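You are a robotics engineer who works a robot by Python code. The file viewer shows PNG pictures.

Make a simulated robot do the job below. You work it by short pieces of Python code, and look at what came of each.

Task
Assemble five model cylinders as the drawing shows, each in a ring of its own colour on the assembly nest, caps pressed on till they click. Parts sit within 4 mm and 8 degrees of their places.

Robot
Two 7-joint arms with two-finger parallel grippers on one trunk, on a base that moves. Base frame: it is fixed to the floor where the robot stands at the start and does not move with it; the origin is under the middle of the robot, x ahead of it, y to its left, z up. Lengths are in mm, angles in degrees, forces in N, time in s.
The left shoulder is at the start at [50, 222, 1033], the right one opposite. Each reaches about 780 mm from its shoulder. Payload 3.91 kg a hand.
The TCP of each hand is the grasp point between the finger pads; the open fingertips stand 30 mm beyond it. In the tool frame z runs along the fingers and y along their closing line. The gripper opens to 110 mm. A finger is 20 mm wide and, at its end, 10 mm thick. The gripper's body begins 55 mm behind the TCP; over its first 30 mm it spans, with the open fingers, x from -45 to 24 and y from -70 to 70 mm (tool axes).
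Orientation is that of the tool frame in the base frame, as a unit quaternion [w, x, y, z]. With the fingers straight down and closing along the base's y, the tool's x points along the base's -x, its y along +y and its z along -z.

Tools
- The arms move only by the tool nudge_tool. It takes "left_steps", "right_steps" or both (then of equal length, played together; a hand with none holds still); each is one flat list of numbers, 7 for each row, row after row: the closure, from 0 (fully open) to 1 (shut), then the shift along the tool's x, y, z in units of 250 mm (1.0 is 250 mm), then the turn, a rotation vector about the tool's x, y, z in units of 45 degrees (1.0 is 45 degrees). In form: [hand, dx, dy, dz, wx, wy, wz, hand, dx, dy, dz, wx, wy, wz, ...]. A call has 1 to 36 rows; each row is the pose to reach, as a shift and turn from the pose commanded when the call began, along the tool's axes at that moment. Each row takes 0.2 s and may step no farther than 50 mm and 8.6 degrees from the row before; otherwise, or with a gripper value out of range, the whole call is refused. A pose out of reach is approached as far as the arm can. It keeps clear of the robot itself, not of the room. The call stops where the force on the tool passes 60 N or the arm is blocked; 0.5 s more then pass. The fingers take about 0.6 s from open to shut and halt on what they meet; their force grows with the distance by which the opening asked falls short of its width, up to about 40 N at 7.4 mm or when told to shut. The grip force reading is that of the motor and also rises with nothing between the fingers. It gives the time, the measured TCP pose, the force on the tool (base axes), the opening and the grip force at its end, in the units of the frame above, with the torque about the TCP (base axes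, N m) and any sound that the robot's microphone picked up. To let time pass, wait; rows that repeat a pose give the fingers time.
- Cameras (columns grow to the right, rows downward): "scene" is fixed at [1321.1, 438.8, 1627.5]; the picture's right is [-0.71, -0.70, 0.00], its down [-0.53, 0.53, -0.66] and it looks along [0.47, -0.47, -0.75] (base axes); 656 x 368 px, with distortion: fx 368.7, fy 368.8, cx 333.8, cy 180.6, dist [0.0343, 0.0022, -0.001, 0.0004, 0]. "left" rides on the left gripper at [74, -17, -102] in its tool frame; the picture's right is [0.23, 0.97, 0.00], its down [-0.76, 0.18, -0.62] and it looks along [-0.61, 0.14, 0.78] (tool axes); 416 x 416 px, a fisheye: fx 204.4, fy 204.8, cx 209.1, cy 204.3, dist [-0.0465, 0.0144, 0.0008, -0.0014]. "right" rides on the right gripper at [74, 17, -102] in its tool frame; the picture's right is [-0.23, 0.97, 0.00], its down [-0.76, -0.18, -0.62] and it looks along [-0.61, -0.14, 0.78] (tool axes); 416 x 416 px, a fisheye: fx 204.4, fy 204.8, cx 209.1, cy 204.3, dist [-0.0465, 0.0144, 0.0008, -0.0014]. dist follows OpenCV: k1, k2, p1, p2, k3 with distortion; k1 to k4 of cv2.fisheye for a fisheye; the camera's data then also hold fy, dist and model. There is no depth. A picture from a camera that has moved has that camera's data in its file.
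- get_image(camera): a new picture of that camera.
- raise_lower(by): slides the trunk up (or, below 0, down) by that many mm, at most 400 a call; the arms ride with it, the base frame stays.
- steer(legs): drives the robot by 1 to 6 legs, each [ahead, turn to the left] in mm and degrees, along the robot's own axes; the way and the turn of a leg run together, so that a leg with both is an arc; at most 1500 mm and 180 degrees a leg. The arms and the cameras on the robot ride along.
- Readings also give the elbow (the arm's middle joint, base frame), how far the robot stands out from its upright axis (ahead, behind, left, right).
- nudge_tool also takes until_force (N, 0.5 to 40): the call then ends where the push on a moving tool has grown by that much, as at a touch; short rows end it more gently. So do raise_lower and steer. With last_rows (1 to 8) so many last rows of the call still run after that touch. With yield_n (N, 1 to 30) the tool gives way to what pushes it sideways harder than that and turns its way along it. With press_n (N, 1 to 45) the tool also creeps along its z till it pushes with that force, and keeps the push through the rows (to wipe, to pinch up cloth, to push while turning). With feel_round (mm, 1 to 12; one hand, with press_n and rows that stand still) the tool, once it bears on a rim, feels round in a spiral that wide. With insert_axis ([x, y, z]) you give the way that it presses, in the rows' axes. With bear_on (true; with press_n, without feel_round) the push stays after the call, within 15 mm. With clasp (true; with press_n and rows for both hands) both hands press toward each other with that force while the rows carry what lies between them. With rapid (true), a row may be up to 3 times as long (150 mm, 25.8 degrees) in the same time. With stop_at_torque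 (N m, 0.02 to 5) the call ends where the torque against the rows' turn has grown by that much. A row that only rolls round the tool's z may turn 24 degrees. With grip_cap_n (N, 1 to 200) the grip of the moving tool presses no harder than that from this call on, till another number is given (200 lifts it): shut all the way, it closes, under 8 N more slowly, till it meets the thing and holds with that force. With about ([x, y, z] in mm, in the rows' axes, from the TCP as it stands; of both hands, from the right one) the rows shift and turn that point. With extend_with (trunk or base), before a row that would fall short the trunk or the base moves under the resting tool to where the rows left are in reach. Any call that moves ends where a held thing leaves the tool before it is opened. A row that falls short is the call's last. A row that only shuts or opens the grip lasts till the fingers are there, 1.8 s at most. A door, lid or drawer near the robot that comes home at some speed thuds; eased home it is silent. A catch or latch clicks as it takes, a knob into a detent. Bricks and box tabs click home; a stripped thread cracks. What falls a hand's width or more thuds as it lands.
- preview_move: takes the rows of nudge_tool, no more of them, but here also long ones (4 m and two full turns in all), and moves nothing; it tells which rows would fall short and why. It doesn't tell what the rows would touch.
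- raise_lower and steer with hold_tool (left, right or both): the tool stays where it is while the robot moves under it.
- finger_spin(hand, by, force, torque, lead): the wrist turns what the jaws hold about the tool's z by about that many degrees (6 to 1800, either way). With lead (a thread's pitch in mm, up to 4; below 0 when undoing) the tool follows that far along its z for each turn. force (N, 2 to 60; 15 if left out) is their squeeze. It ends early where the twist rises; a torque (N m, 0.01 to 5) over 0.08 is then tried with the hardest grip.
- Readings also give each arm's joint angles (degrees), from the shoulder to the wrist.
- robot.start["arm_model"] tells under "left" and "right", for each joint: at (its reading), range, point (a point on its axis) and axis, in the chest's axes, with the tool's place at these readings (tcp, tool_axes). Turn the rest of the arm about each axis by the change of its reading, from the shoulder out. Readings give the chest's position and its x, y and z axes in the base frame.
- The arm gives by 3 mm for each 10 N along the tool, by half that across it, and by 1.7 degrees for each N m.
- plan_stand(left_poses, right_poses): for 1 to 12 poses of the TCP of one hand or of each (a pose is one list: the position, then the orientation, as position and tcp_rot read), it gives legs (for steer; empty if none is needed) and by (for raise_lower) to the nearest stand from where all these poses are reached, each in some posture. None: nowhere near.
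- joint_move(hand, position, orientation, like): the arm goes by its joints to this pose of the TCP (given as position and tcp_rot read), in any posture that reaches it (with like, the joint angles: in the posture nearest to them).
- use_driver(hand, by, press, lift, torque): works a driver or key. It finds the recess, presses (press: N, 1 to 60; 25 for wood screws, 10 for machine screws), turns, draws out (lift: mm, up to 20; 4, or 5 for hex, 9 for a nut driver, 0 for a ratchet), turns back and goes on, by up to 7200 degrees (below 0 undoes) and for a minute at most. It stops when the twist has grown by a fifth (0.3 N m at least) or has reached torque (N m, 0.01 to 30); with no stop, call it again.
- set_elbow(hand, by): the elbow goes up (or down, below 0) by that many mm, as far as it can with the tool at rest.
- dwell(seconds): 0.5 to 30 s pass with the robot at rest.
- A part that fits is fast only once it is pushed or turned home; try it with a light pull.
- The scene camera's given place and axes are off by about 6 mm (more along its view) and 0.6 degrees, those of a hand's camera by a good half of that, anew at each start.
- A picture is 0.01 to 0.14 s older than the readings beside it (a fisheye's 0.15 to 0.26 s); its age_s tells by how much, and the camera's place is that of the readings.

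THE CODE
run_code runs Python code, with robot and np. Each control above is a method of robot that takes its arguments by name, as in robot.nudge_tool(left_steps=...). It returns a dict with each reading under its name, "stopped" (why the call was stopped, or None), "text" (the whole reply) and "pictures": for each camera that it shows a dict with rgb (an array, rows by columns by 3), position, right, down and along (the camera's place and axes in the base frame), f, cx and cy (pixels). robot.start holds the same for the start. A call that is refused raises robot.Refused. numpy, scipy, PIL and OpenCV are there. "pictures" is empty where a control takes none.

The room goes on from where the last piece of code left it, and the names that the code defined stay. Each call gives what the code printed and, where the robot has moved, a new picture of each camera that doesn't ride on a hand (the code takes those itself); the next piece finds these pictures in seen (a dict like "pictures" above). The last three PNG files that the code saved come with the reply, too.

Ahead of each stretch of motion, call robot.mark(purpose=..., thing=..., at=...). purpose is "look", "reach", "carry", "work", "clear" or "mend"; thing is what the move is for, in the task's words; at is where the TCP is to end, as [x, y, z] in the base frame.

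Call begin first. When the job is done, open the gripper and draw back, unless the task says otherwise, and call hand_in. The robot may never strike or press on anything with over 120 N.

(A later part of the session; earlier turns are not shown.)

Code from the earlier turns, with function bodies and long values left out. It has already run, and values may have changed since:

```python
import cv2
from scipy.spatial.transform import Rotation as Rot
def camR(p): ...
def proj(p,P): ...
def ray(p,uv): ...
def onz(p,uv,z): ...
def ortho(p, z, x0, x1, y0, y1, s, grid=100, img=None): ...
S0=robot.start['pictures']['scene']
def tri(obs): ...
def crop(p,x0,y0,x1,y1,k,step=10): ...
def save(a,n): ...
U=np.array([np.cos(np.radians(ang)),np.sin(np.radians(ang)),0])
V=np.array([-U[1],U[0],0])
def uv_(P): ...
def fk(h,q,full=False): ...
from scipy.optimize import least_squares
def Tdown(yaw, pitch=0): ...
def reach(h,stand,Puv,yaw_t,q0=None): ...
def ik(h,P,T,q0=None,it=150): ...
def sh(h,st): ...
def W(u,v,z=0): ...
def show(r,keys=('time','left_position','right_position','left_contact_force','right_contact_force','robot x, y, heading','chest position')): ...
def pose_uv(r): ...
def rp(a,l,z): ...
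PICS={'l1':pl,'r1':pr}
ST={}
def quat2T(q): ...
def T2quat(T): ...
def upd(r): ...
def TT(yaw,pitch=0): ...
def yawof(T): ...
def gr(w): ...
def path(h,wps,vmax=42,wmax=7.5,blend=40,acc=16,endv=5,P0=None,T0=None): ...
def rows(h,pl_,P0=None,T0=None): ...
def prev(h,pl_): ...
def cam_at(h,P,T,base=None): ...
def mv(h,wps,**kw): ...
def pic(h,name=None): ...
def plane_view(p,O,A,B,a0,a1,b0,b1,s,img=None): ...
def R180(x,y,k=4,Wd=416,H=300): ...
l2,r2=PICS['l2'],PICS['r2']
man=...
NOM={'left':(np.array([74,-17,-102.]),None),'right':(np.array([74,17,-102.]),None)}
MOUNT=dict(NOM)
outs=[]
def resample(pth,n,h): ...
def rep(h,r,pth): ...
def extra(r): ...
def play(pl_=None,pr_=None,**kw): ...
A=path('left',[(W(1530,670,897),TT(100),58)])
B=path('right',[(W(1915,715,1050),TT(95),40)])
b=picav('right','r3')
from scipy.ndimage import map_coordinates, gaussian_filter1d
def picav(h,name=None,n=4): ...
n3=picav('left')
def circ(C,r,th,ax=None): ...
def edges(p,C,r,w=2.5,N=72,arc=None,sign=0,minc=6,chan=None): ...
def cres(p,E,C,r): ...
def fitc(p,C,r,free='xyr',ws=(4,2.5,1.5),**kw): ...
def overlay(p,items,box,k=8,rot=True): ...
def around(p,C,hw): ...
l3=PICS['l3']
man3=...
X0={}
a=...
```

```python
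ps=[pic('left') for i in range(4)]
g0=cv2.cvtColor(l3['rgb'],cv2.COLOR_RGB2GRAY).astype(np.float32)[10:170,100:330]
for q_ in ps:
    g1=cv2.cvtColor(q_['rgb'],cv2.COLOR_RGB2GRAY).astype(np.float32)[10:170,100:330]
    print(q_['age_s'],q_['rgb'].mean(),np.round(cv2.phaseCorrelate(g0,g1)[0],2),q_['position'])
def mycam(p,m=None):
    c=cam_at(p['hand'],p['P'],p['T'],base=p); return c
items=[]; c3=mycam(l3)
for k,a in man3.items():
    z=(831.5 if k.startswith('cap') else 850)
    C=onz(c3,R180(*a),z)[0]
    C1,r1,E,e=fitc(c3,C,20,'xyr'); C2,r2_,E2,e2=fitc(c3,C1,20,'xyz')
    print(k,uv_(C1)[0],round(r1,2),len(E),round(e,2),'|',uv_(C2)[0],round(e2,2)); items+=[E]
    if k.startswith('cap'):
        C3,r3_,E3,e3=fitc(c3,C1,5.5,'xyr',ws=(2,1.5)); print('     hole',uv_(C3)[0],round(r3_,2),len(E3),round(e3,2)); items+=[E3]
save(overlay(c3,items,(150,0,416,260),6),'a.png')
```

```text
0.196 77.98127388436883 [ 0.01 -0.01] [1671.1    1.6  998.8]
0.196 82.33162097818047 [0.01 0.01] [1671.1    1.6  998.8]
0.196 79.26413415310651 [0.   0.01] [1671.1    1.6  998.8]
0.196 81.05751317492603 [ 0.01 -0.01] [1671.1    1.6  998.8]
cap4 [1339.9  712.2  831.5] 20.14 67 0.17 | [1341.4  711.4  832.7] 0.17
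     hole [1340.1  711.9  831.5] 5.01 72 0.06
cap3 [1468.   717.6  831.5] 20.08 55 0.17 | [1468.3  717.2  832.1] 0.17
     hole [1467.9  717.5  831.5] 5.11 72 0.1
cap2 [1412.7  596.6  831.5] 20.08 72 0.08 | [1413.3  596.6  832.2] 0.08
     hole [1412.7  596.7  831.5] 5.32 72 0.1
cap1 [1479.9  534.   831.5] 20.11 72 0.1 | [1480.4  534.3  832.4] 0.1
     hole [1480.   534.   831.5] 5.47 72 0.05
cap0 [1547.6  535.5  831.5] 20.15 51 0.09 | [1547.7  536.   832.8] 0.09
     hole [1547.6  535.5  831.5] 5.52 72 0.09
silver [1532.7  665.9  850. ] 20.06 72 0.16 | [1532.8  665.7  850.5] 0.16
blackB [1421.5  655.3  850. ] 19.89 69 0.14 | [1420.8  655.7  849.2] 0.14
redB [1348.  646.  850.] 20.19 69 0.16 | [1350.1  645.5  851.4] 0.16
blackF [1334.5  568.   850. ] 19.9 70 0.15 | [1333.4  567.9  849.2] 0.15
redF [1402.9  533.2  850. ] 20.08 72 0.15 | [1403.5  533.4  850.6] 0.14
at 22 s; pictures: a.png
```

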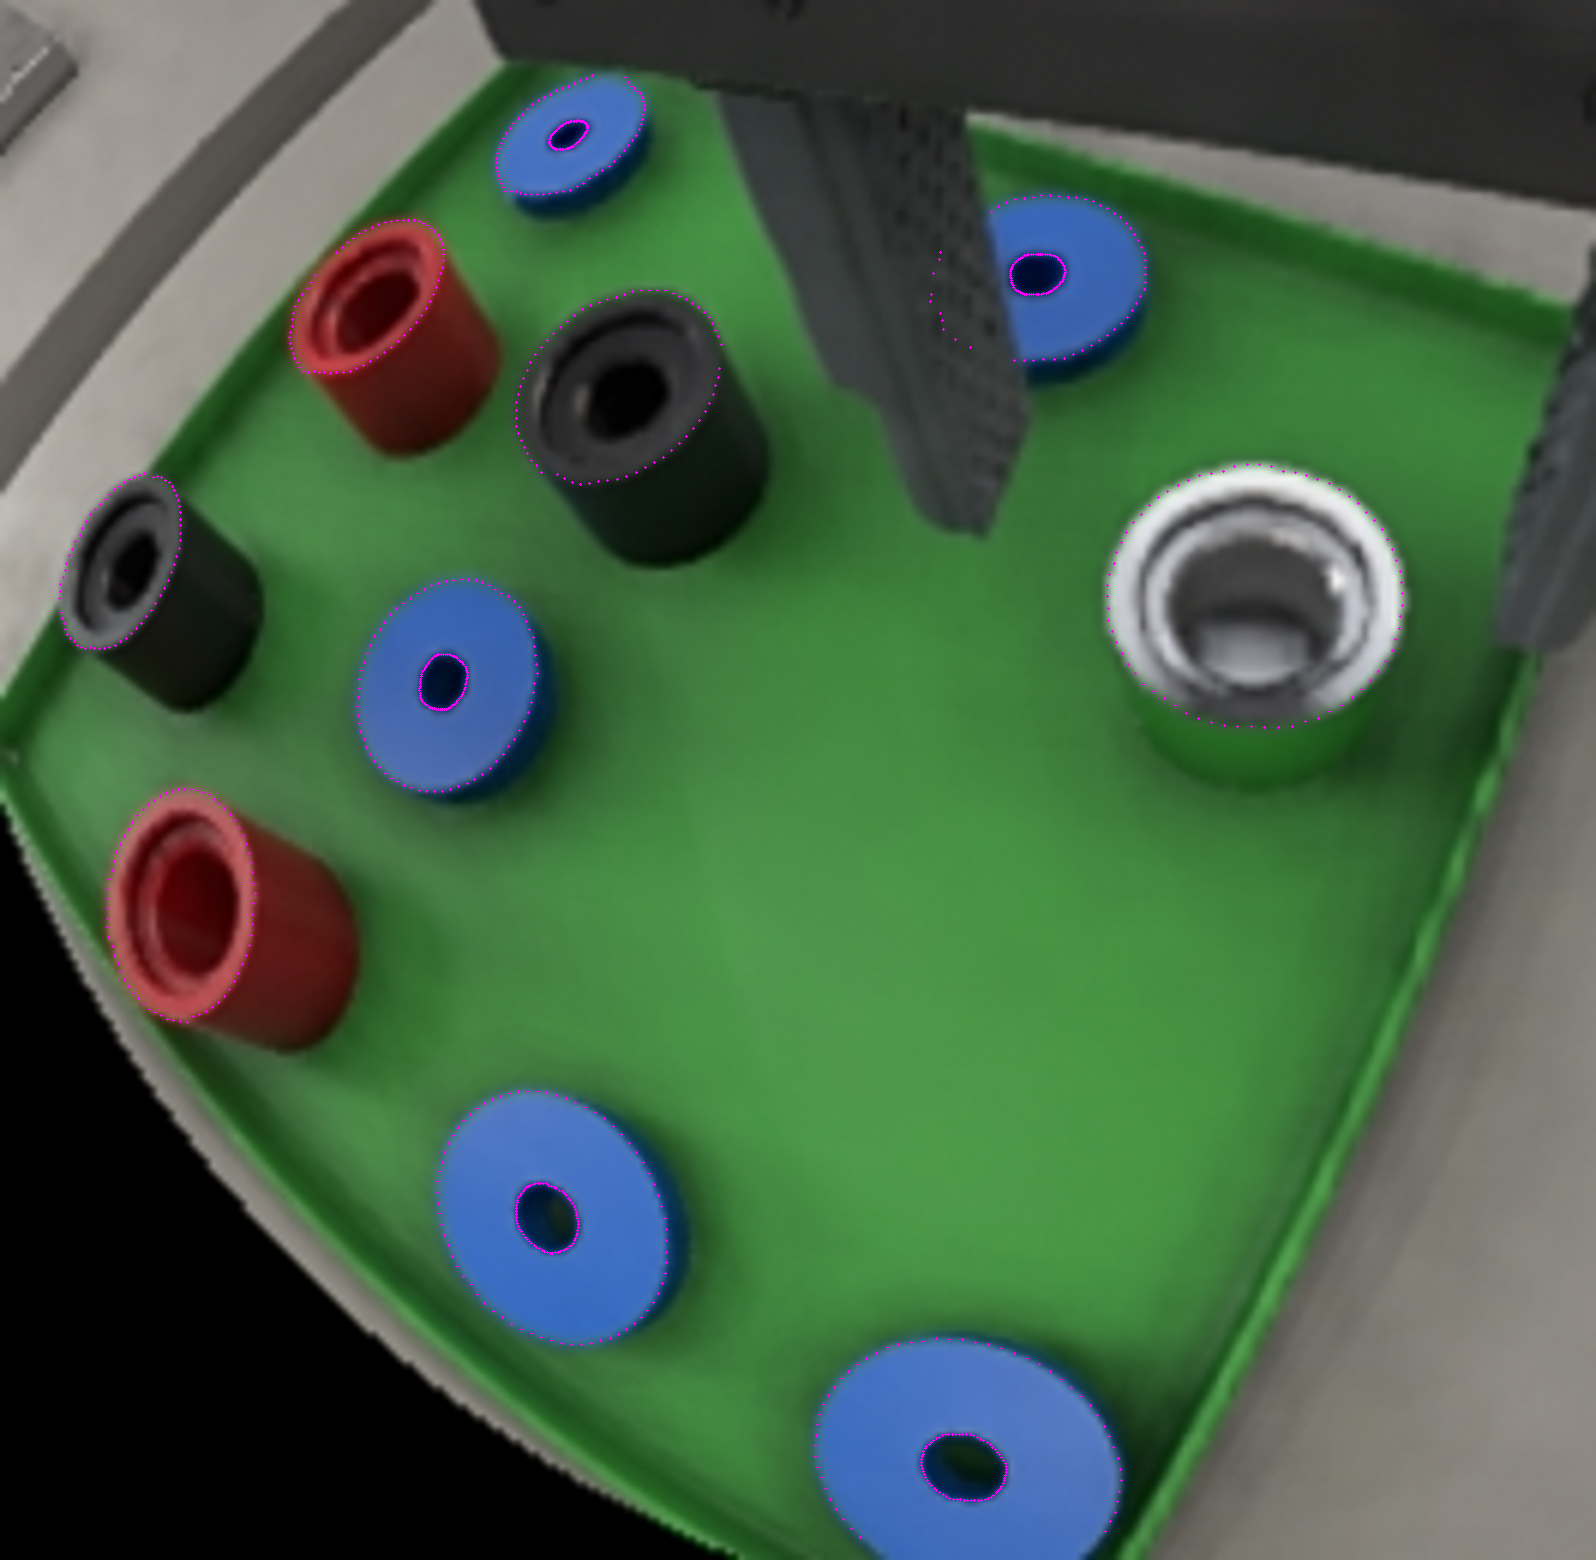

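```python
def mount(h,x):
    m,Rm=NOM[h]; return m+x[:3], Rm@Rot.from_rotvec(np.radians(x[3:6])).as_matrix().T
def toolcam(h,x,p):
    c=dict(p); m,Rm=mount(h,x); c['position']=m; c['right'],c['down'],c['along']=Rm; return c
def line_edges(c,A,B,w=3,n=12,minc=4):
    A=np.array(A,float);B=np.array(B,float); f=np.linspace(0,1,n)[:,None]; X=A+(B-A)*f
    q=proj(c,X); t=proj(c,X+(B-A)*0.01)-q; t/=np.linalg.norm(t,axis=1,keepdims=True); nn=np.c_[t[:,1],-t[:,0]]
    s=np.arange(-w-1,w+1.01,0.2); P_=q[:,None]+s[None,:,None]*nn[:,None]; img=c['rgb'].astype(float)
    prof=np.stack([np.mean([map_coordinates(img[...,ch],[P_[...,1]+k*t[:,None,1],P_[...,0]+k*t[:,None,0]],order=3) for k in(-1,0,1)],0) for ch in range(3)],-1)
    m=np.linalg.norm(gaussian_filter1d(prof,2.5,axis=1,order=1)/0.2,axis=-1); out=[]
    for i in range(n):
        j=5+np.argmax(m[i,5:-5])
        if m[i,j]<minc or j in(5,len(s)-6): continue
        dd=0.5*(m[i,j-1]-m[i,j+1])/(m[i,j-1]-2*m[i,j]+m[i,j+1]); out.append(q[i]+(s[j]+0.2*dd)*nn[i])
    return np.array(out).reshape(-1,2)
def line_res(c,E,A,B,inside):
    A=np.array(A,float);B=np.array(B,float); nrm=np.cross(A-c['position'],B-c['position']); nrm/=np.linalg.norm(nrm)
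    if nrm@(np.array(inside)-c['position'])>0: nrm=-nrm
    return ray(c,E)@nrm*204   # >0: outside the finger
def finger_lines(h,w):
    o=[]; cy=NOM[h][0][1]
    for s in(-1,1):
        y=s*w/2; ins=(0,y+4*s,15)
        if s*(y-cy)>6: o+=[((-10,y,-12),(-10,y,25),ins,14),((-7,y,30),(7,y,30),ins,7)]
        o+=[((10,y+2.5*s,30),(10,y+6*s,30),ins,4)]
    return o
FO={'left':[],'right':[]}
for h,lst in (('left',[(PICS['l2'],110),(PICS['l3'],57.6),(robot.start['pictures']['left'],110)]),('right',[(PICS['r2'],109.8),(PICS['r3'],39.9),(robot.start['pictures']['right'],109.8)])):
    x=np.zeros(7); x[:3]=(0,1,0.5) if h=='left' else (-1,0.5,0)
    for w_ in (3.5,2.0):
        obs=[]
        for p,w in lst:
            for A,B,ins,n in finger_lines(h,w):
                E=line_edges(toolcam(h,x,p),A,B,w=w_,n=n)
                if len(E): obs.append((p,E,A,B,ins))
        def f(x): return np.r_[np.concatenate([(line_res(toolcam(h,x,p),E,A,B,ins)-x[6])/0.3 for p,E,A,B,ins in obs]),x[:3]/2,x[3:6]/0.25,x[6]/0.3]
        s=least_squares(f,x,loss='soft_l1'); x=s.x
    FO[h]=obs; print(h,x,'sd',np.sqrt(np.diag(np.linalg.inv(s.jac.T@s.jac))))
    print([ (len(E),round(float(np.median(line_res(toolcam(h,x,p),E,A,B,ins)-x[6])),2)) for p,E,A,B,ins in obs])
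    globals()['xf_'+h]=x
    p=lst[1][0]; p2=lst[0][0]
    save(np.vstack([overlay(pp,[E for q_,E,*_ in obs if q_ is pp],(100,135,320,245),7) for pp in (p,p2)]),h+'.png')
```

```text
left [-0.89  0.56 -2.32 -0.37  0.12 -0.08 -0.63] sd [0.48 0.4  0.33 0.12 0.21 0.09 0.11]
[(14, -0.03), (7, -0.0), (4, 0.04), (12, -0.18), (7, 0.1), (4, -0.07), (4, 0.02), (4, -0.2), (4, -0.16), (14, 0.0), (7, -0.05), (4, 0.01), (12, 0.14), (7, -0.0), (4, -0.0)]
right [ 0.59 -0.   -0.07 -0.14 -0.03 -0.26 -0.91] sd [0.42 0.42 0.34 0.12 0.18 0.1  0.1 ]
[(14, 0.07), (7, 0.11), (4, 0.22), (14, -0.04), (7, 0.0), (4, -0.11), (4, -0.25), (4, -0.05), (14, -0.05), (7, -0.12), (4, 0.09), (14, -0.01), (7, 0.17), (4, 0.19)]
at 22 s; pictures: left.png, right.png
```

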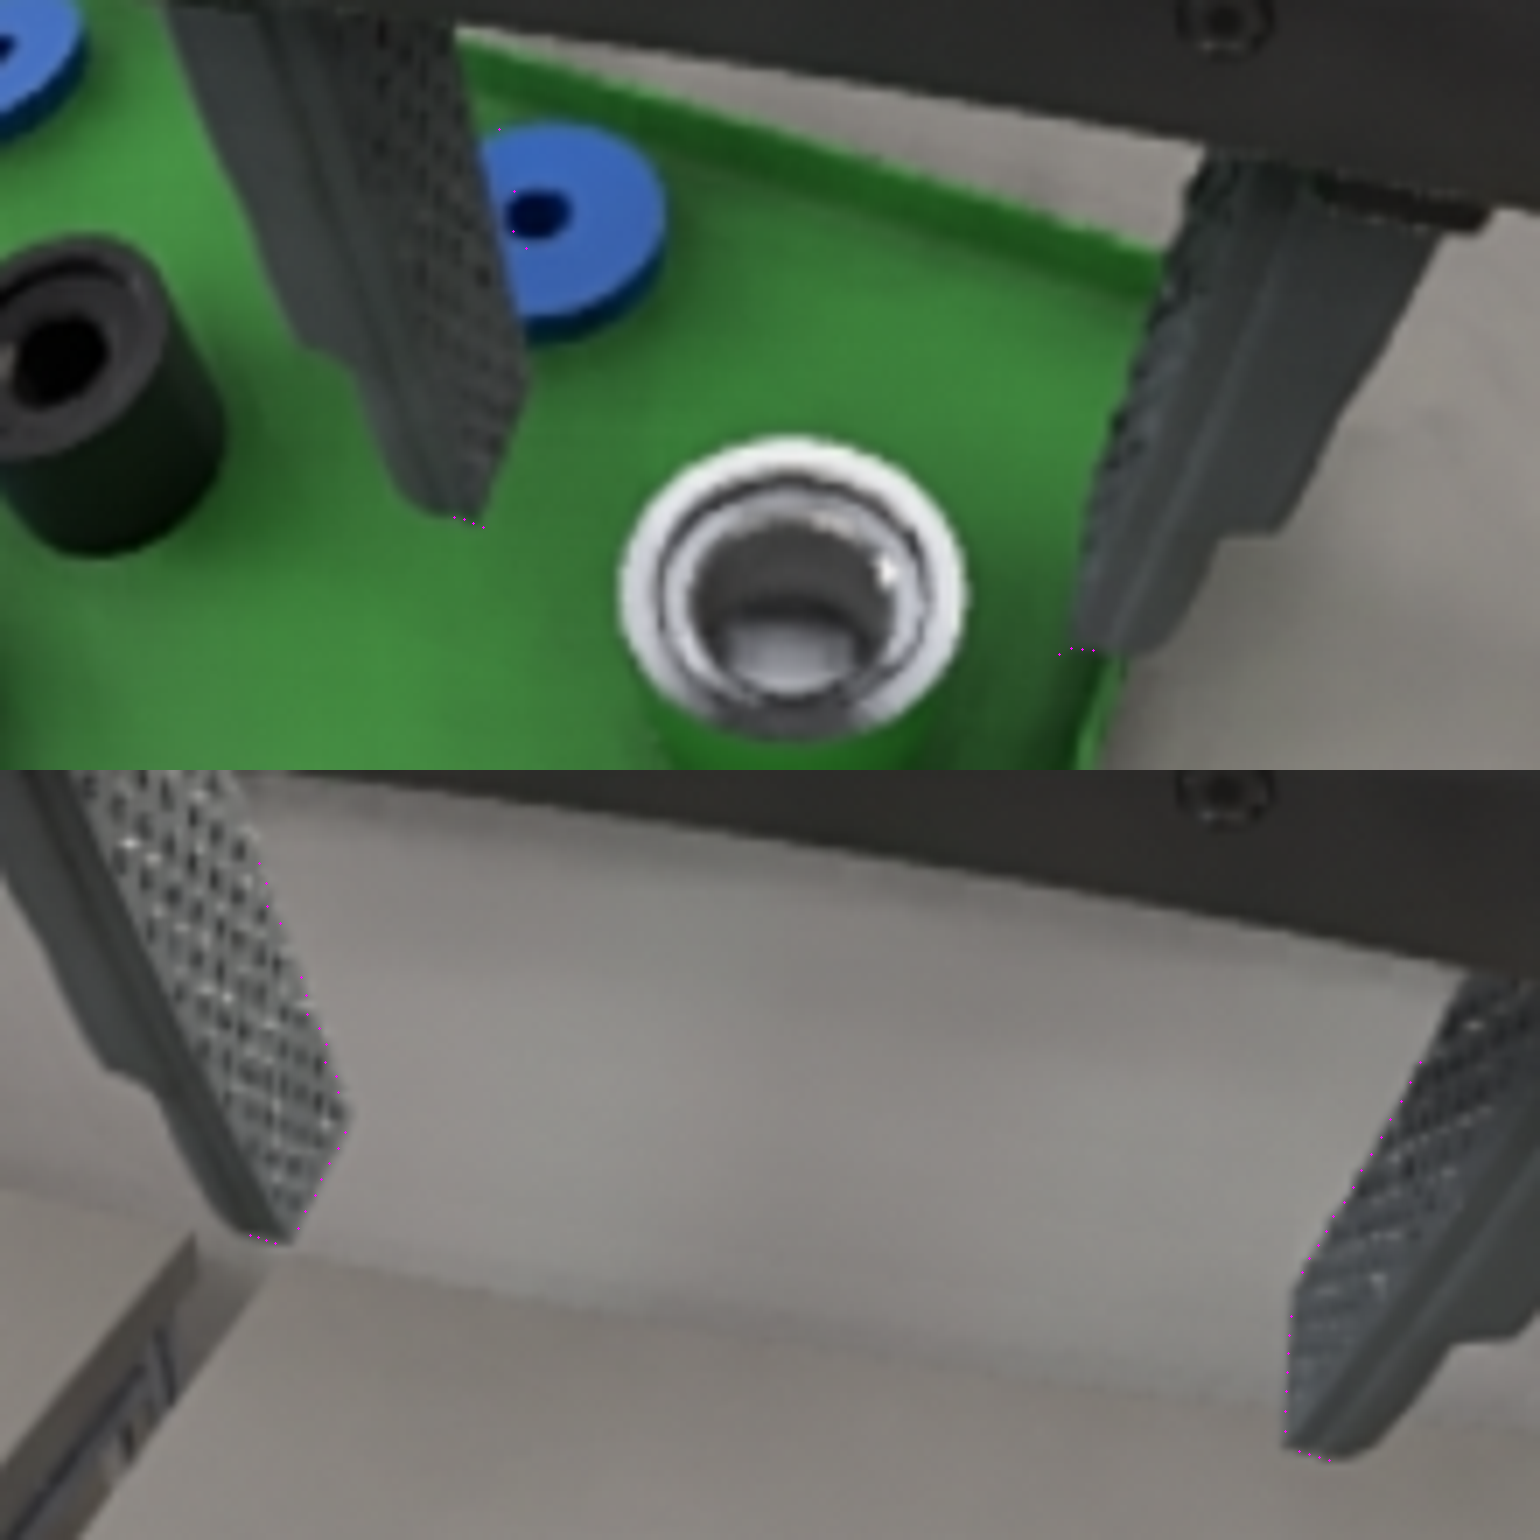

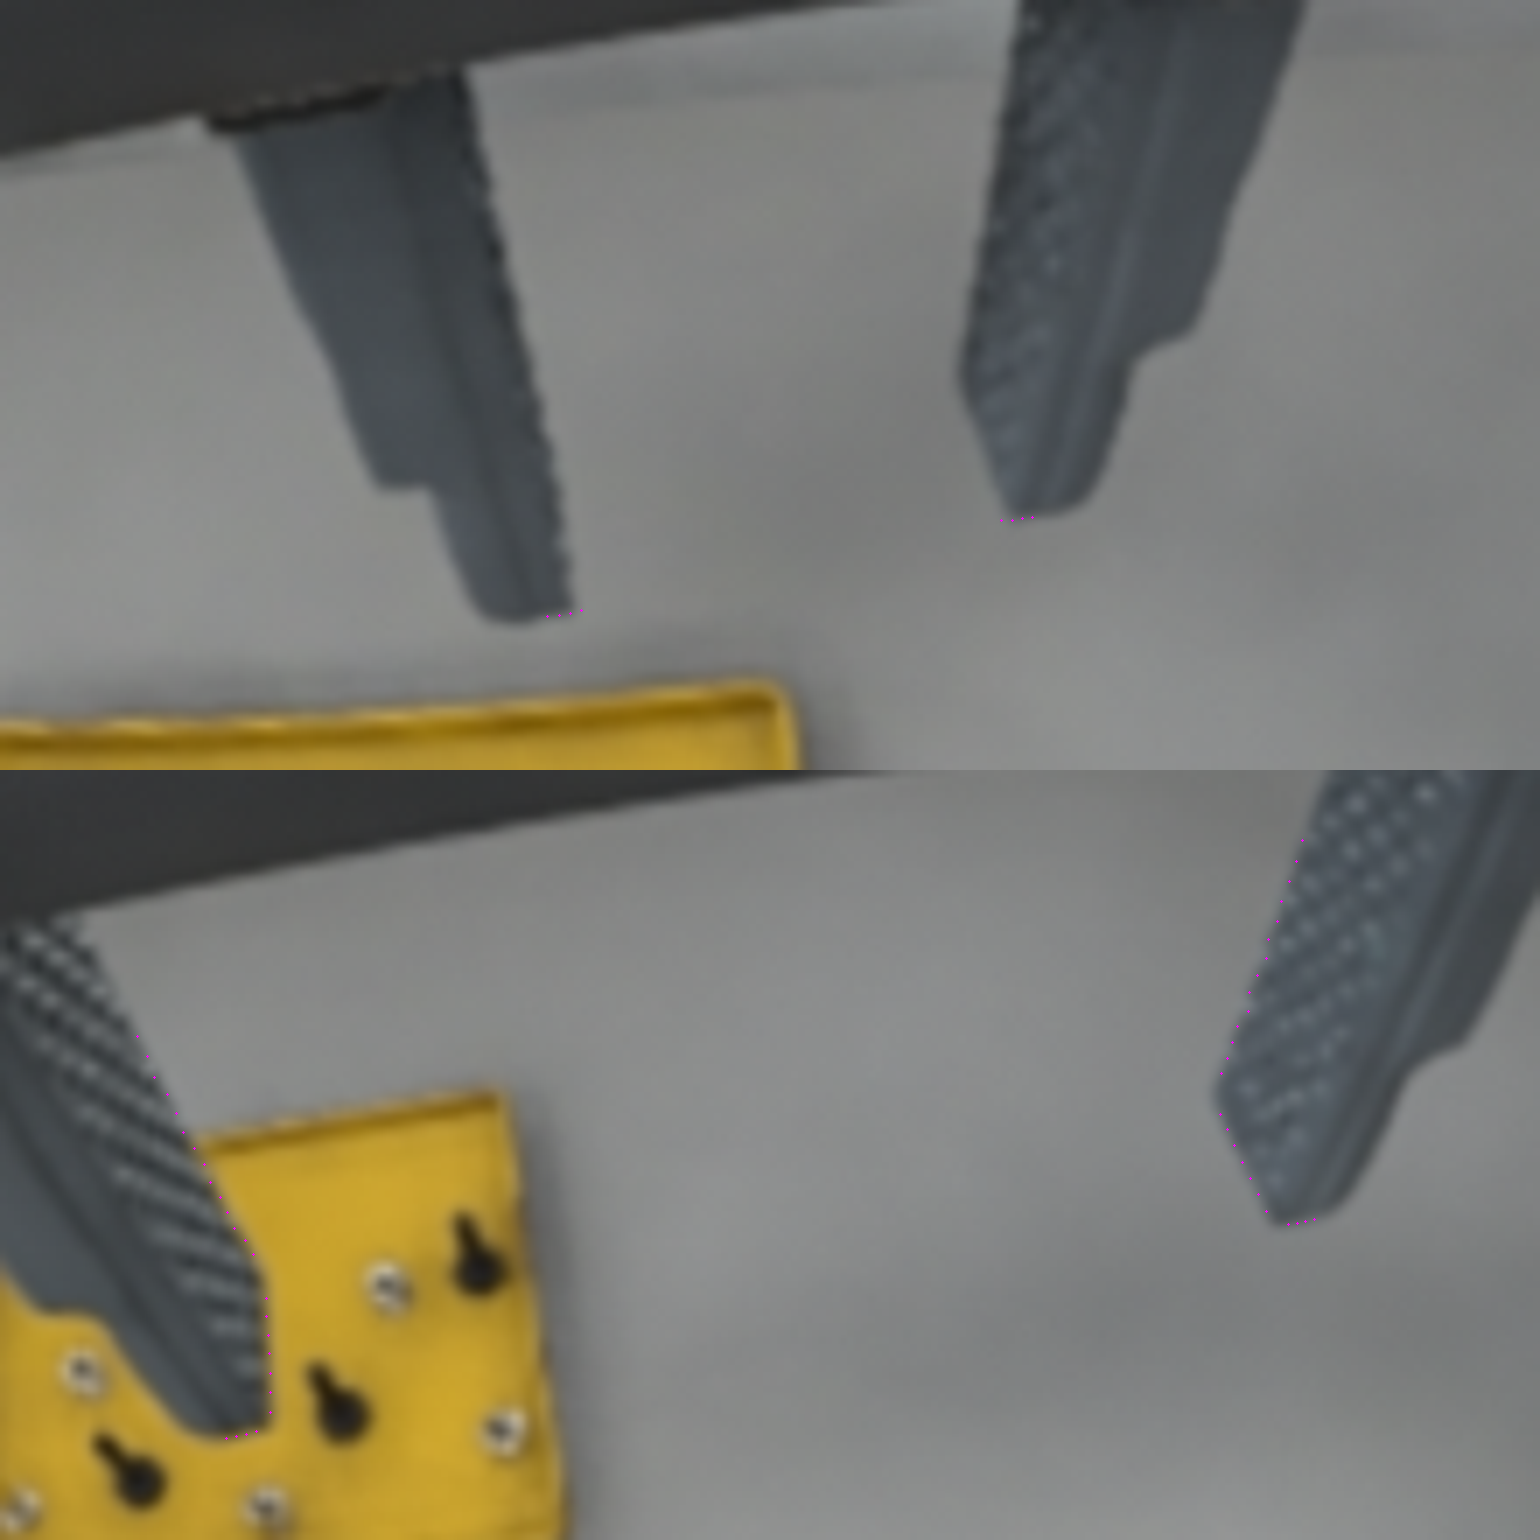

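```python
old=PICS['l3']; oldr=PICS['r3']; P_old=ST['left']['P'].copy()
r=upd(robot.dwell(seconds=0.5)); print(r['text'])
a=picav('left','l3b'); b=picav('right','r3b')
def gray(p): return cv2.cvtColor(p['rgb'],cv2.COLOR_RGB2GRAY).astype(np.float32)
print(cv2.phaseCorrelate(gray(old)[10:150,150:330],gray(a)[10:150,150:330]),cv2.phaseCorrelate(gray(oldr)[10:150,150:330],gray(b)[10:150,150:330]))
print(ST['left']['P']-P_old, a['position']-old['position'])
save(np.vstack([overlay(pp,[],(100,135,320,245),7) for pp in (old,a)]),'a.png')
```

```text
time: 22.7
left_position: [1666.9, 78.9, 897.7]
left_tcp_rot: [0.001, -0.636, 0.772, -0.001]
left_contact_force: [0.4, -0.7, 0.0]
left_mean force: [0.36, -0.1, -0.07]
left_torque: [-0.02, 0.04, 0.01]
left_grip_width: 57.6
left_finger_force: 0.1
left_joint angles: [87.4, 52.2, -93.8, 90.7, -91.8, 84.0, -131.7]
left_elbow: [1433.3, -87.1, 1120.7]
right_position: [2041.7, -14.8, 1052.0]
right_tcp_rot: [0.002, -0.604, 0.797, -0.001]
right_contact_force: [0.9, 0.8, 0.4]
right_mean force: [-0.38, 0.21, -0.04]
right_torque: [0.04, 0.02, -0.01]
right_grip_width: 39.9
right_finger_force: 0.1
right_joint angles: [106.6, 19.6, -95.8, 68.3, -75.7, 95.7, -136.4]
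right_elbow: [2157.5, -275.2, 1206.3]
trunk travel left (down, up): [-372.0, 110.0]
robot x, y, heading: [1761.1, -475.8, 69.6]
stands out: [578.0, 293.0, 509.0, 369.0]
chest position: [1759.1, -474.8, 1129.4]
chest axes: [[0.3533, 0.9355, 0.0], [-0.9355, 0.3533, 0.0], [0.0, 0.0, 1.0]]
((0.20043580007674677, 0.02696126301277957), 0.9841892262299855) ((-0.047968239380224986, -0.1375270069031984), 0.9587359684484976)
[-0.1 -0.1  0.1] [-0.2 -0.2  0.1]
at 23 s; pictures: scene, a.png
```

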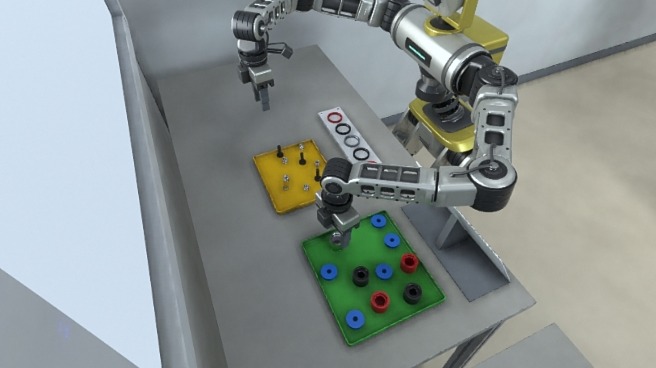

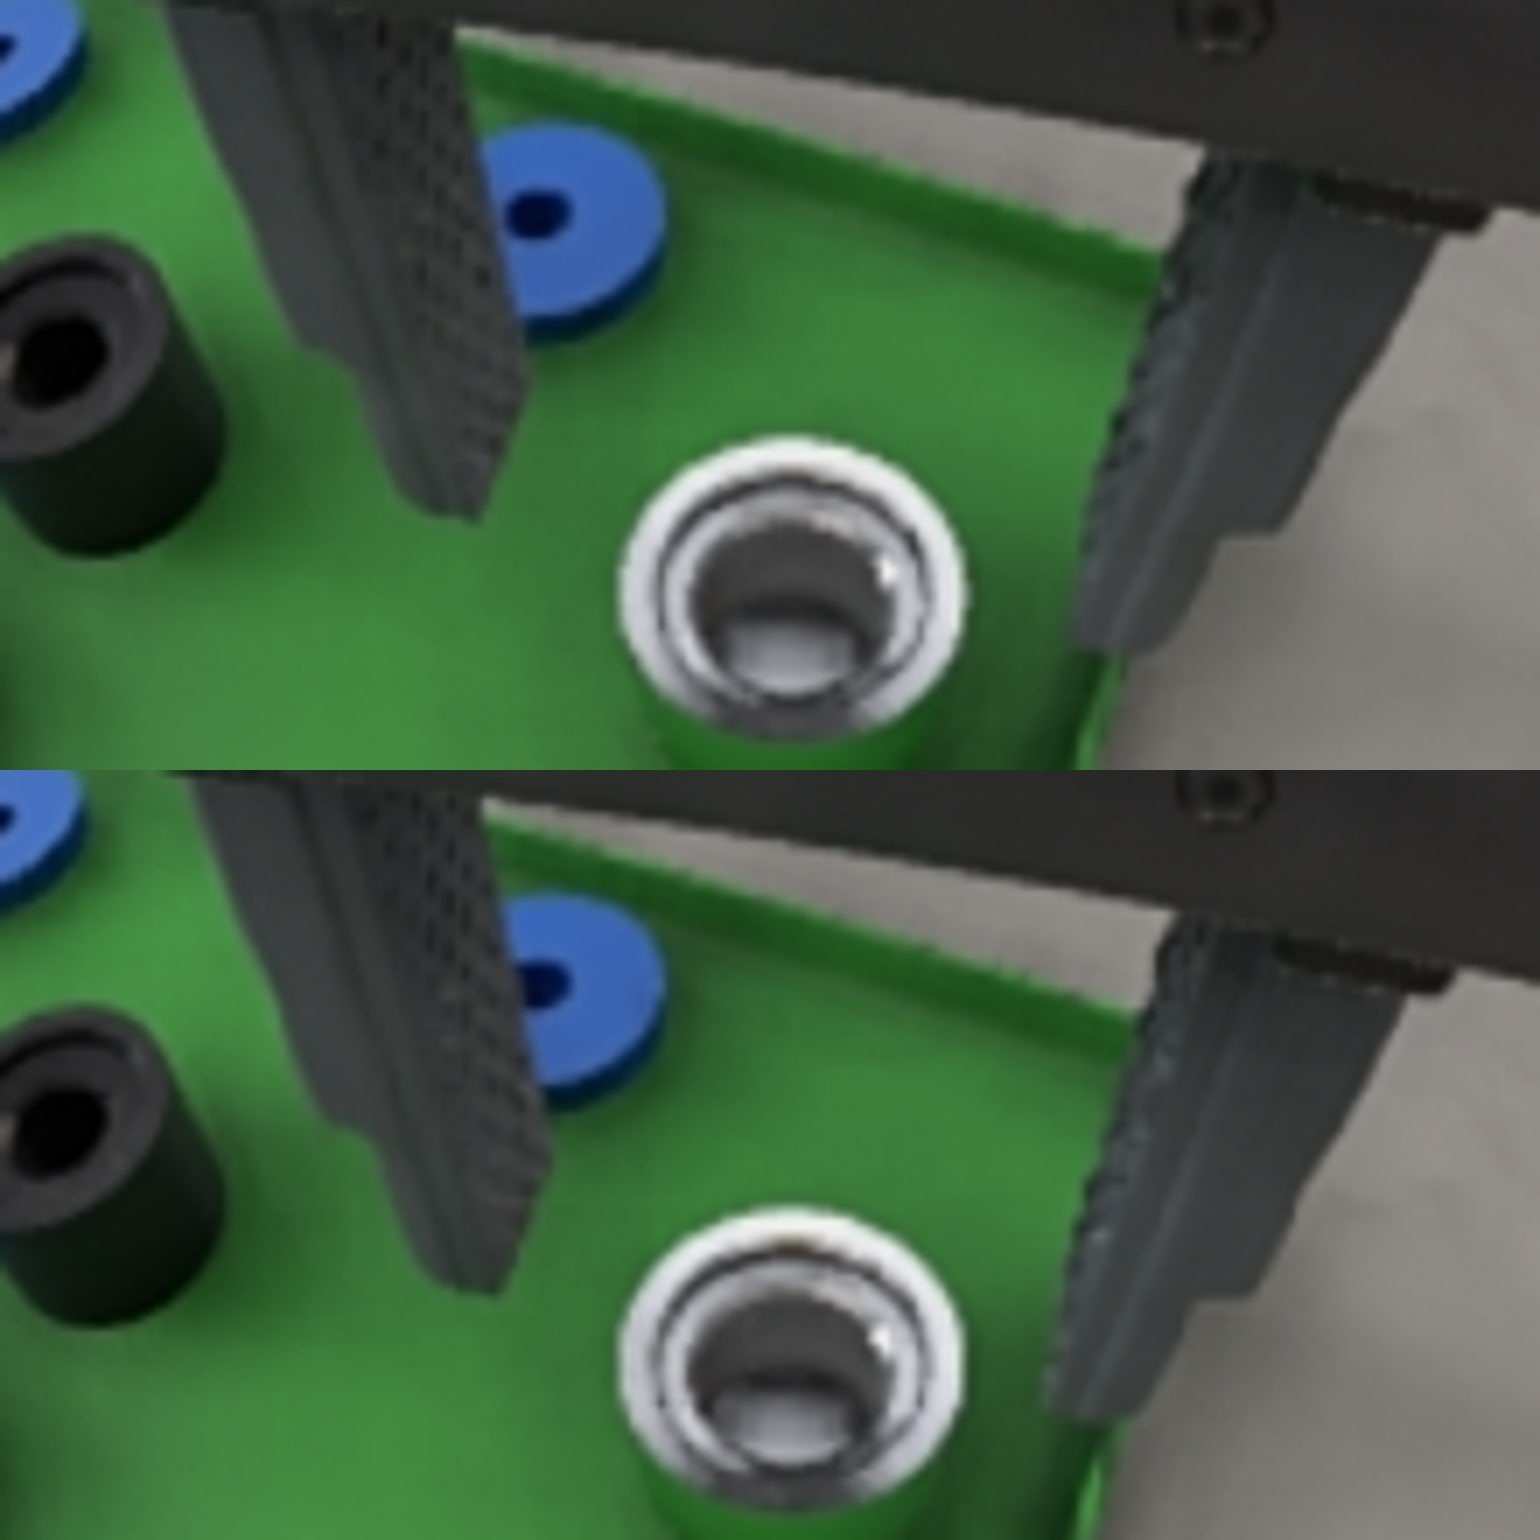

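```python
XM={}
for h,lst in (('left',[(PICS['l2'],110),(PICS['l3b'],57.6),(robot.start['pictures']['left'],110)]),('right',[(PICS['r2'],109.8),(PICS['r3b'],39.9),(robot.start['pictures']['right'],109.8)])):
    x=globals()['xf_'+h].copy()
    for w_ in (2.5,2.0):
        obs=[]
        for p,w in lst:
            for A,B,ins,n in finger_lines(h,w):
                E=line_edges(toolcam(h,x,p),A,B,w=w_,n=n)
                if len(E): obs.append((p,E,A,B,ins))
        def f(x): return np.r_[np.concatenate([(line_res(toolcam(h,x,p),E,A,B,ins)-x[6])/0.3 for p,E,A,B,ins in obs]),x[:3]/2,x[3:6]/0.25,x[6]/0.3]
        s=least_squares(f,x,loss='soft_l1'); x=s.x
    FO[h]=obs; print(h,x,'sd',np.sqrt(np.diag(np.linalg.inv(s.jac.T@s.jac))))
    print([ (len(E),round(float(np.median(line_res(toolcam(h,x,p),E,A,B,ins)-x[6])),2)) for p,E,A,B,ins in obs])
    XM[h]=x; MOUNT[h]=mount(h,x)
c3=mycam(PICS['l3b']); OBJ={}
for k,a in man3.items():
    z=(833 if k.startswith('cap') else 852)
    C=onz(c3,R180(*a),z)[0]
    C1,r1,E,e=fitc(c3,C,20,'xyr'); C2,r2_,E2,e2=fitc(c3,C1,20,'xyz'); OBJ[k]=C1
    print(k,uv_(C1)[0],round(r1,2),len(E),round(e,2),'|',uv_(C2)[0],round(e2,2))
outs=[]
for k in ('silver','blackB','redF'):
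    o=np.ascontiguousarray(plane_view(c3,OBJ[k]-[0,0,4],U,V,-26,26,-26,26,0.1))
    for rr in (8,9,10,11,12,13,15): 
        for s_ in(-1,1): cv2.circle(o,(260+s_*rr*10,260),1,(255,255,0),-1); cv2.circle(o,(260,260+s_*rr*10),1,(255,255,0),-1)
    outs.append(o)
save(np.hstack(outs),'a.png')
```

```text
left [-1.01  0.42 -2.24 -0.4   0.15 -0.12 -0.61] sd [0.45 0.32 0.32 0.1  0.2  0.08 0.09]
[(14, -0.05), (7, -0.02), (4, -0.01), (13, -0.15), (7, 0.15), (4, -0.08), (14, 0.01), (7, -0.1), (4, 0.2), (14, -0.05), (7, -0.22), (4, -0.03), (14, 0.01), (7, -0.08), (4, -0.05), (12, 0.17), (7, 0.05), (4, -0.01)]
right [ 0.7   0.67 -0.17  0.02 -0.09 -0.11 -1.03] sd [0.42 0.32 0.34 0.1  0.19 0.08 0.09]
[(14, 0.14), (7, 0.1), (4, 0.31), (14, -0.13), (7, -0.01), (4, -0.19), (14, -0.12), (7, -0.07), (4, -0.05), (4, -0.08), (14, 0.07), (7, -0.14), (4, 0.19), (14, 0.02), (7, 0.12), (4, 0.1)]
cap4 [1336.7  713.2  833. ] 20.3 67 0.17 | [1340.   711.5  835.5] 0.17
cap3 [1465.9  718.4  833. ] 20.03 47 0.18 | [1466.1  718.2  833.3] 0.18
cap2 [1409.7  596.8  833. ] 20.26 72 0.1 | [1411.5  596.8  835.1] 0.1
cap1 [1477.4  533.7  833. ] 20.28 72 0.11 | [1478.5  534.5  835.3] 0.11
cap0 [1545.5  535.2  833. ] 20.28 51 0.06 | [1545.7  536.   835.3] 0.06
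silver [1530.9  666.1  852. ] 20.07 72 0.16 | [1531.   665.8  852.5] 0.16
blackB [1419.3  655.7  852. ] 19.98 69 0.16 | [1419.1  655.8  851.8] 0.16
redB [1345.2  646.6  852. ] 20.32 70 0.17 | [1348.6  645.8  854.4] 0.17
blackF [1331.1  568.2  852. ] 20.05 68 0.17 | [1331.6  568.2  852.3] 0.17
redF [1400.   533.1  852. ] 20.23 72 0.16 | [1401.8  533.8  853.7] 0.16
at 23 s; pictures: a.png
```

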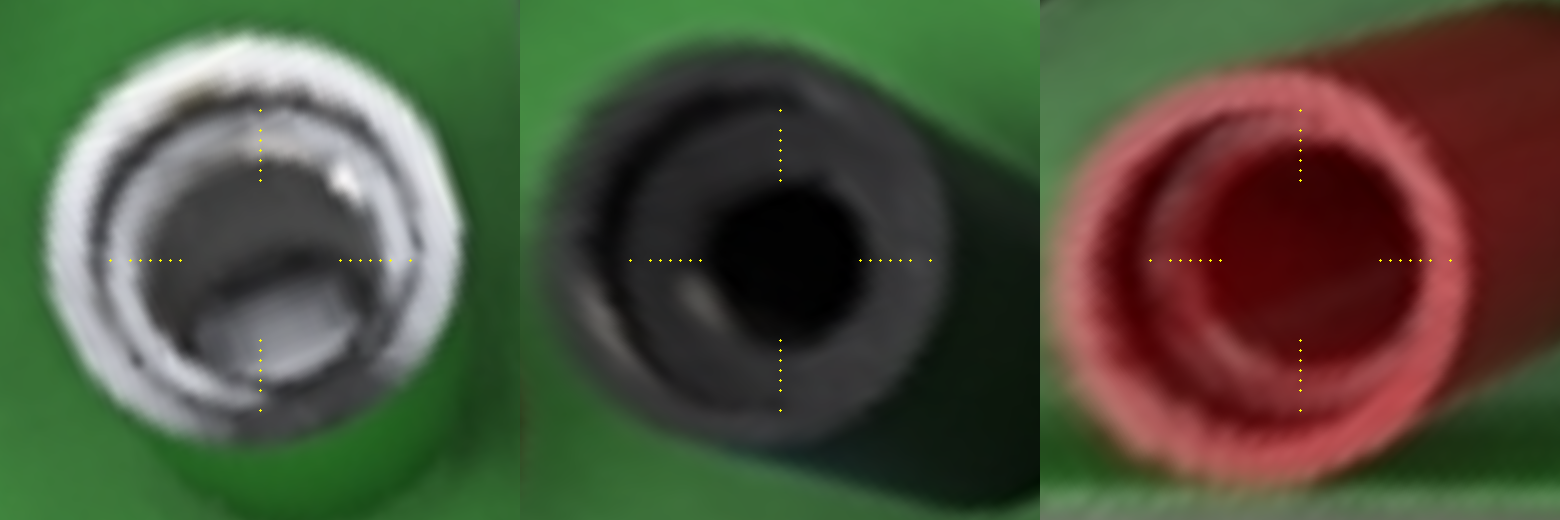

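```python
_path0=path
def path(h,wps,w=None,wat=0.0,**kw):
    """the opening changes in one step, at fraction wat of the way"""
    o=_path0(h,[(a[0],a[1],None) for a in wps],**kw)
    if w is not None:
        i0=min(int(wat*len(o)),len(o)-1); o=[(p,t,gr(w) if i>=i0 else g) for i,(p,t,g) in enumerate(o)]
    return o
def resample(pth,n,h):
    if len(pth)==n: return pth
    A=[(ST[h]['P'],ST[h]['T'],ST[h]['g'])]+pth; o=[]
    for s in np.linspace(0,len(pth),n+1)[1:]:
        i=min(int(s-1e-9),len(pth)-1); f=s-i; a,b=A[i],A[i+1]
        o.append((a[0]+(b[0]-a[0])*f,Rot.from_rotvec(f*Rot.from_matrix(b[1]@a[1].T).as_rotvec()).as_matrix()@a[1],b[2]))
    return o
Z=np.array([0,0,1.])
def at(C,z): return np.array([C[0],C[1],z],float)
C=OBJ['silver']; T=TT(100)
A=path('left',[(at(C,885),T),(at(C,865),T)],vmax=20,blend=10)
A+=[(A[-1][0],T,1.0)]
robot.mark(purpose='reach',thing='silver barrel',at=at(C,865).round().tolist())
r=play(A,grip_cap_n=25)
a=picav('left','l4'); c=mycam(a)
C1,r1,E,e=fitc(c,C,20,'xyr',arc=[(0,55),(180,55)]); print(uv_(C1),r1,e, a['T'].T@(C1-a['P']))
save(overlay(c,[E],(120,80,320,250),7),'a.png')
```

```text
left rows 4 stopped None at [1531.3  666.5  864.5] err [ 0.4  0.4 -0.5] aerr [0.  0.  0.3] F [-0.2 -0.2  0.3] w 38.5 gf 20.3 t 24.4 elbow [1370.  429. 1103.]
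[[1531.   666.9  852. ]] 20.124352715779672 0.19732191536563307 [-0.48  0.19 12.5 ]
at 24 s; pictures: scene, a.png
```

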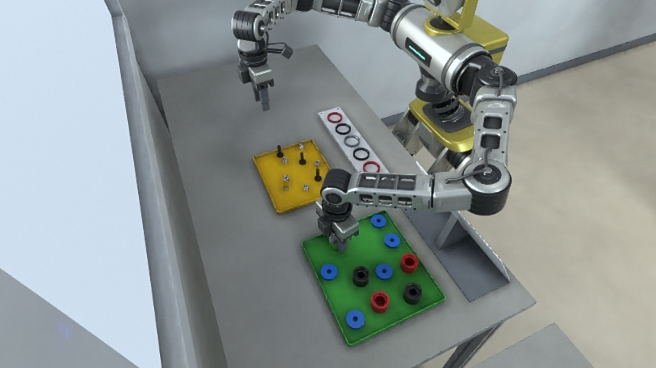

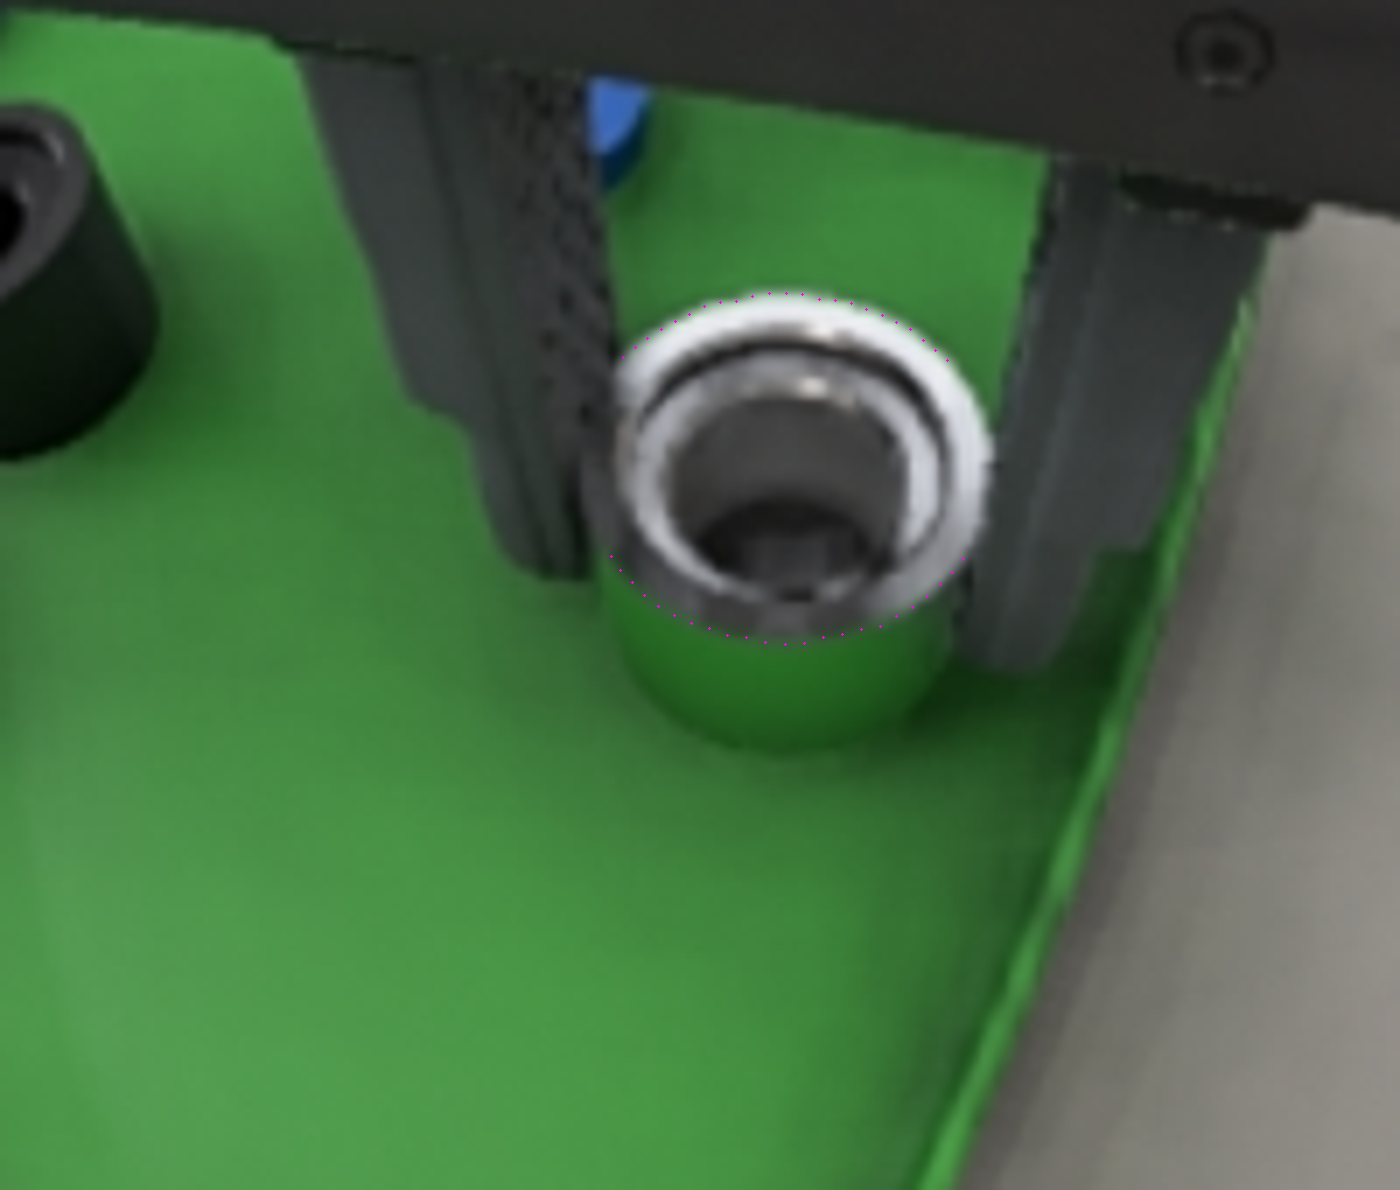

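```python
RING=[W(1992.5,462,832),W(1926.5,462,832),W(1860.5,462,832),W(1794.5,462,832),W(1728.5,462,832)]
def carry(h,dest,T,zc,w=None,wat=0.0,blend=35,via=None,**kw):
    P=ST[h]['P']; wp=[(at(P,zc),ST[h]['T'])]+(via or [])+[(at(dest,zc),T),(dest,T)]
    return path(h,wp,w=w,wat=wat,blend=blend,**kw)
A=carry('left',at(RING[2],894),TT(90),930)
play(A,preview=True); print(np.array([uv_(a[0])[0] for a in A]).tolist())
robot.mark(purpose='carry',thing='silver barrel',at=at(RING[2],869).round().tolist())
r=play(A)
a=picav('left','l5'); c=mycam(a)
save(overlay(c,[],(30,40,400,260),4),'a.png')
save(plane_view(c,RING[2],U,V,-180,180,-60,60,0.22),'b.png')
```

```text
every row is in reach
[[1531.3, 666.5, 877.6], [1532.1, 666.0, 905.4], [1555.2, 651.6, 929.6], [1589.4, 630.4, 930.0], [1623.6, 609.1, 930.0], [1657.9, 587.8, 930.0], [1692.1, 566.6, 930.0], [1726.4, 545.3, 930.0], [1760.6, 524.1, 930.0], [1794.8, 502.8, 930.0], [1828.2, 482.1, 930.0], [1852.5, 466.9, 921.8], [1859.9, 462.4, 903.9], [1860.5, 462.0, 894.0]]
left rows 14 stopped None at [1859.9  461.7  895. ] err [-0.6 -0.3  1. ] aerr [ 0.1  0.2 -0.4] F [-0.5  0.  -0.4] w 38.5 gf 23.8 t 27.8 elbow [1579.  530. 1108.]
at 28 s; pictures: scene, a.png, b.png
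```

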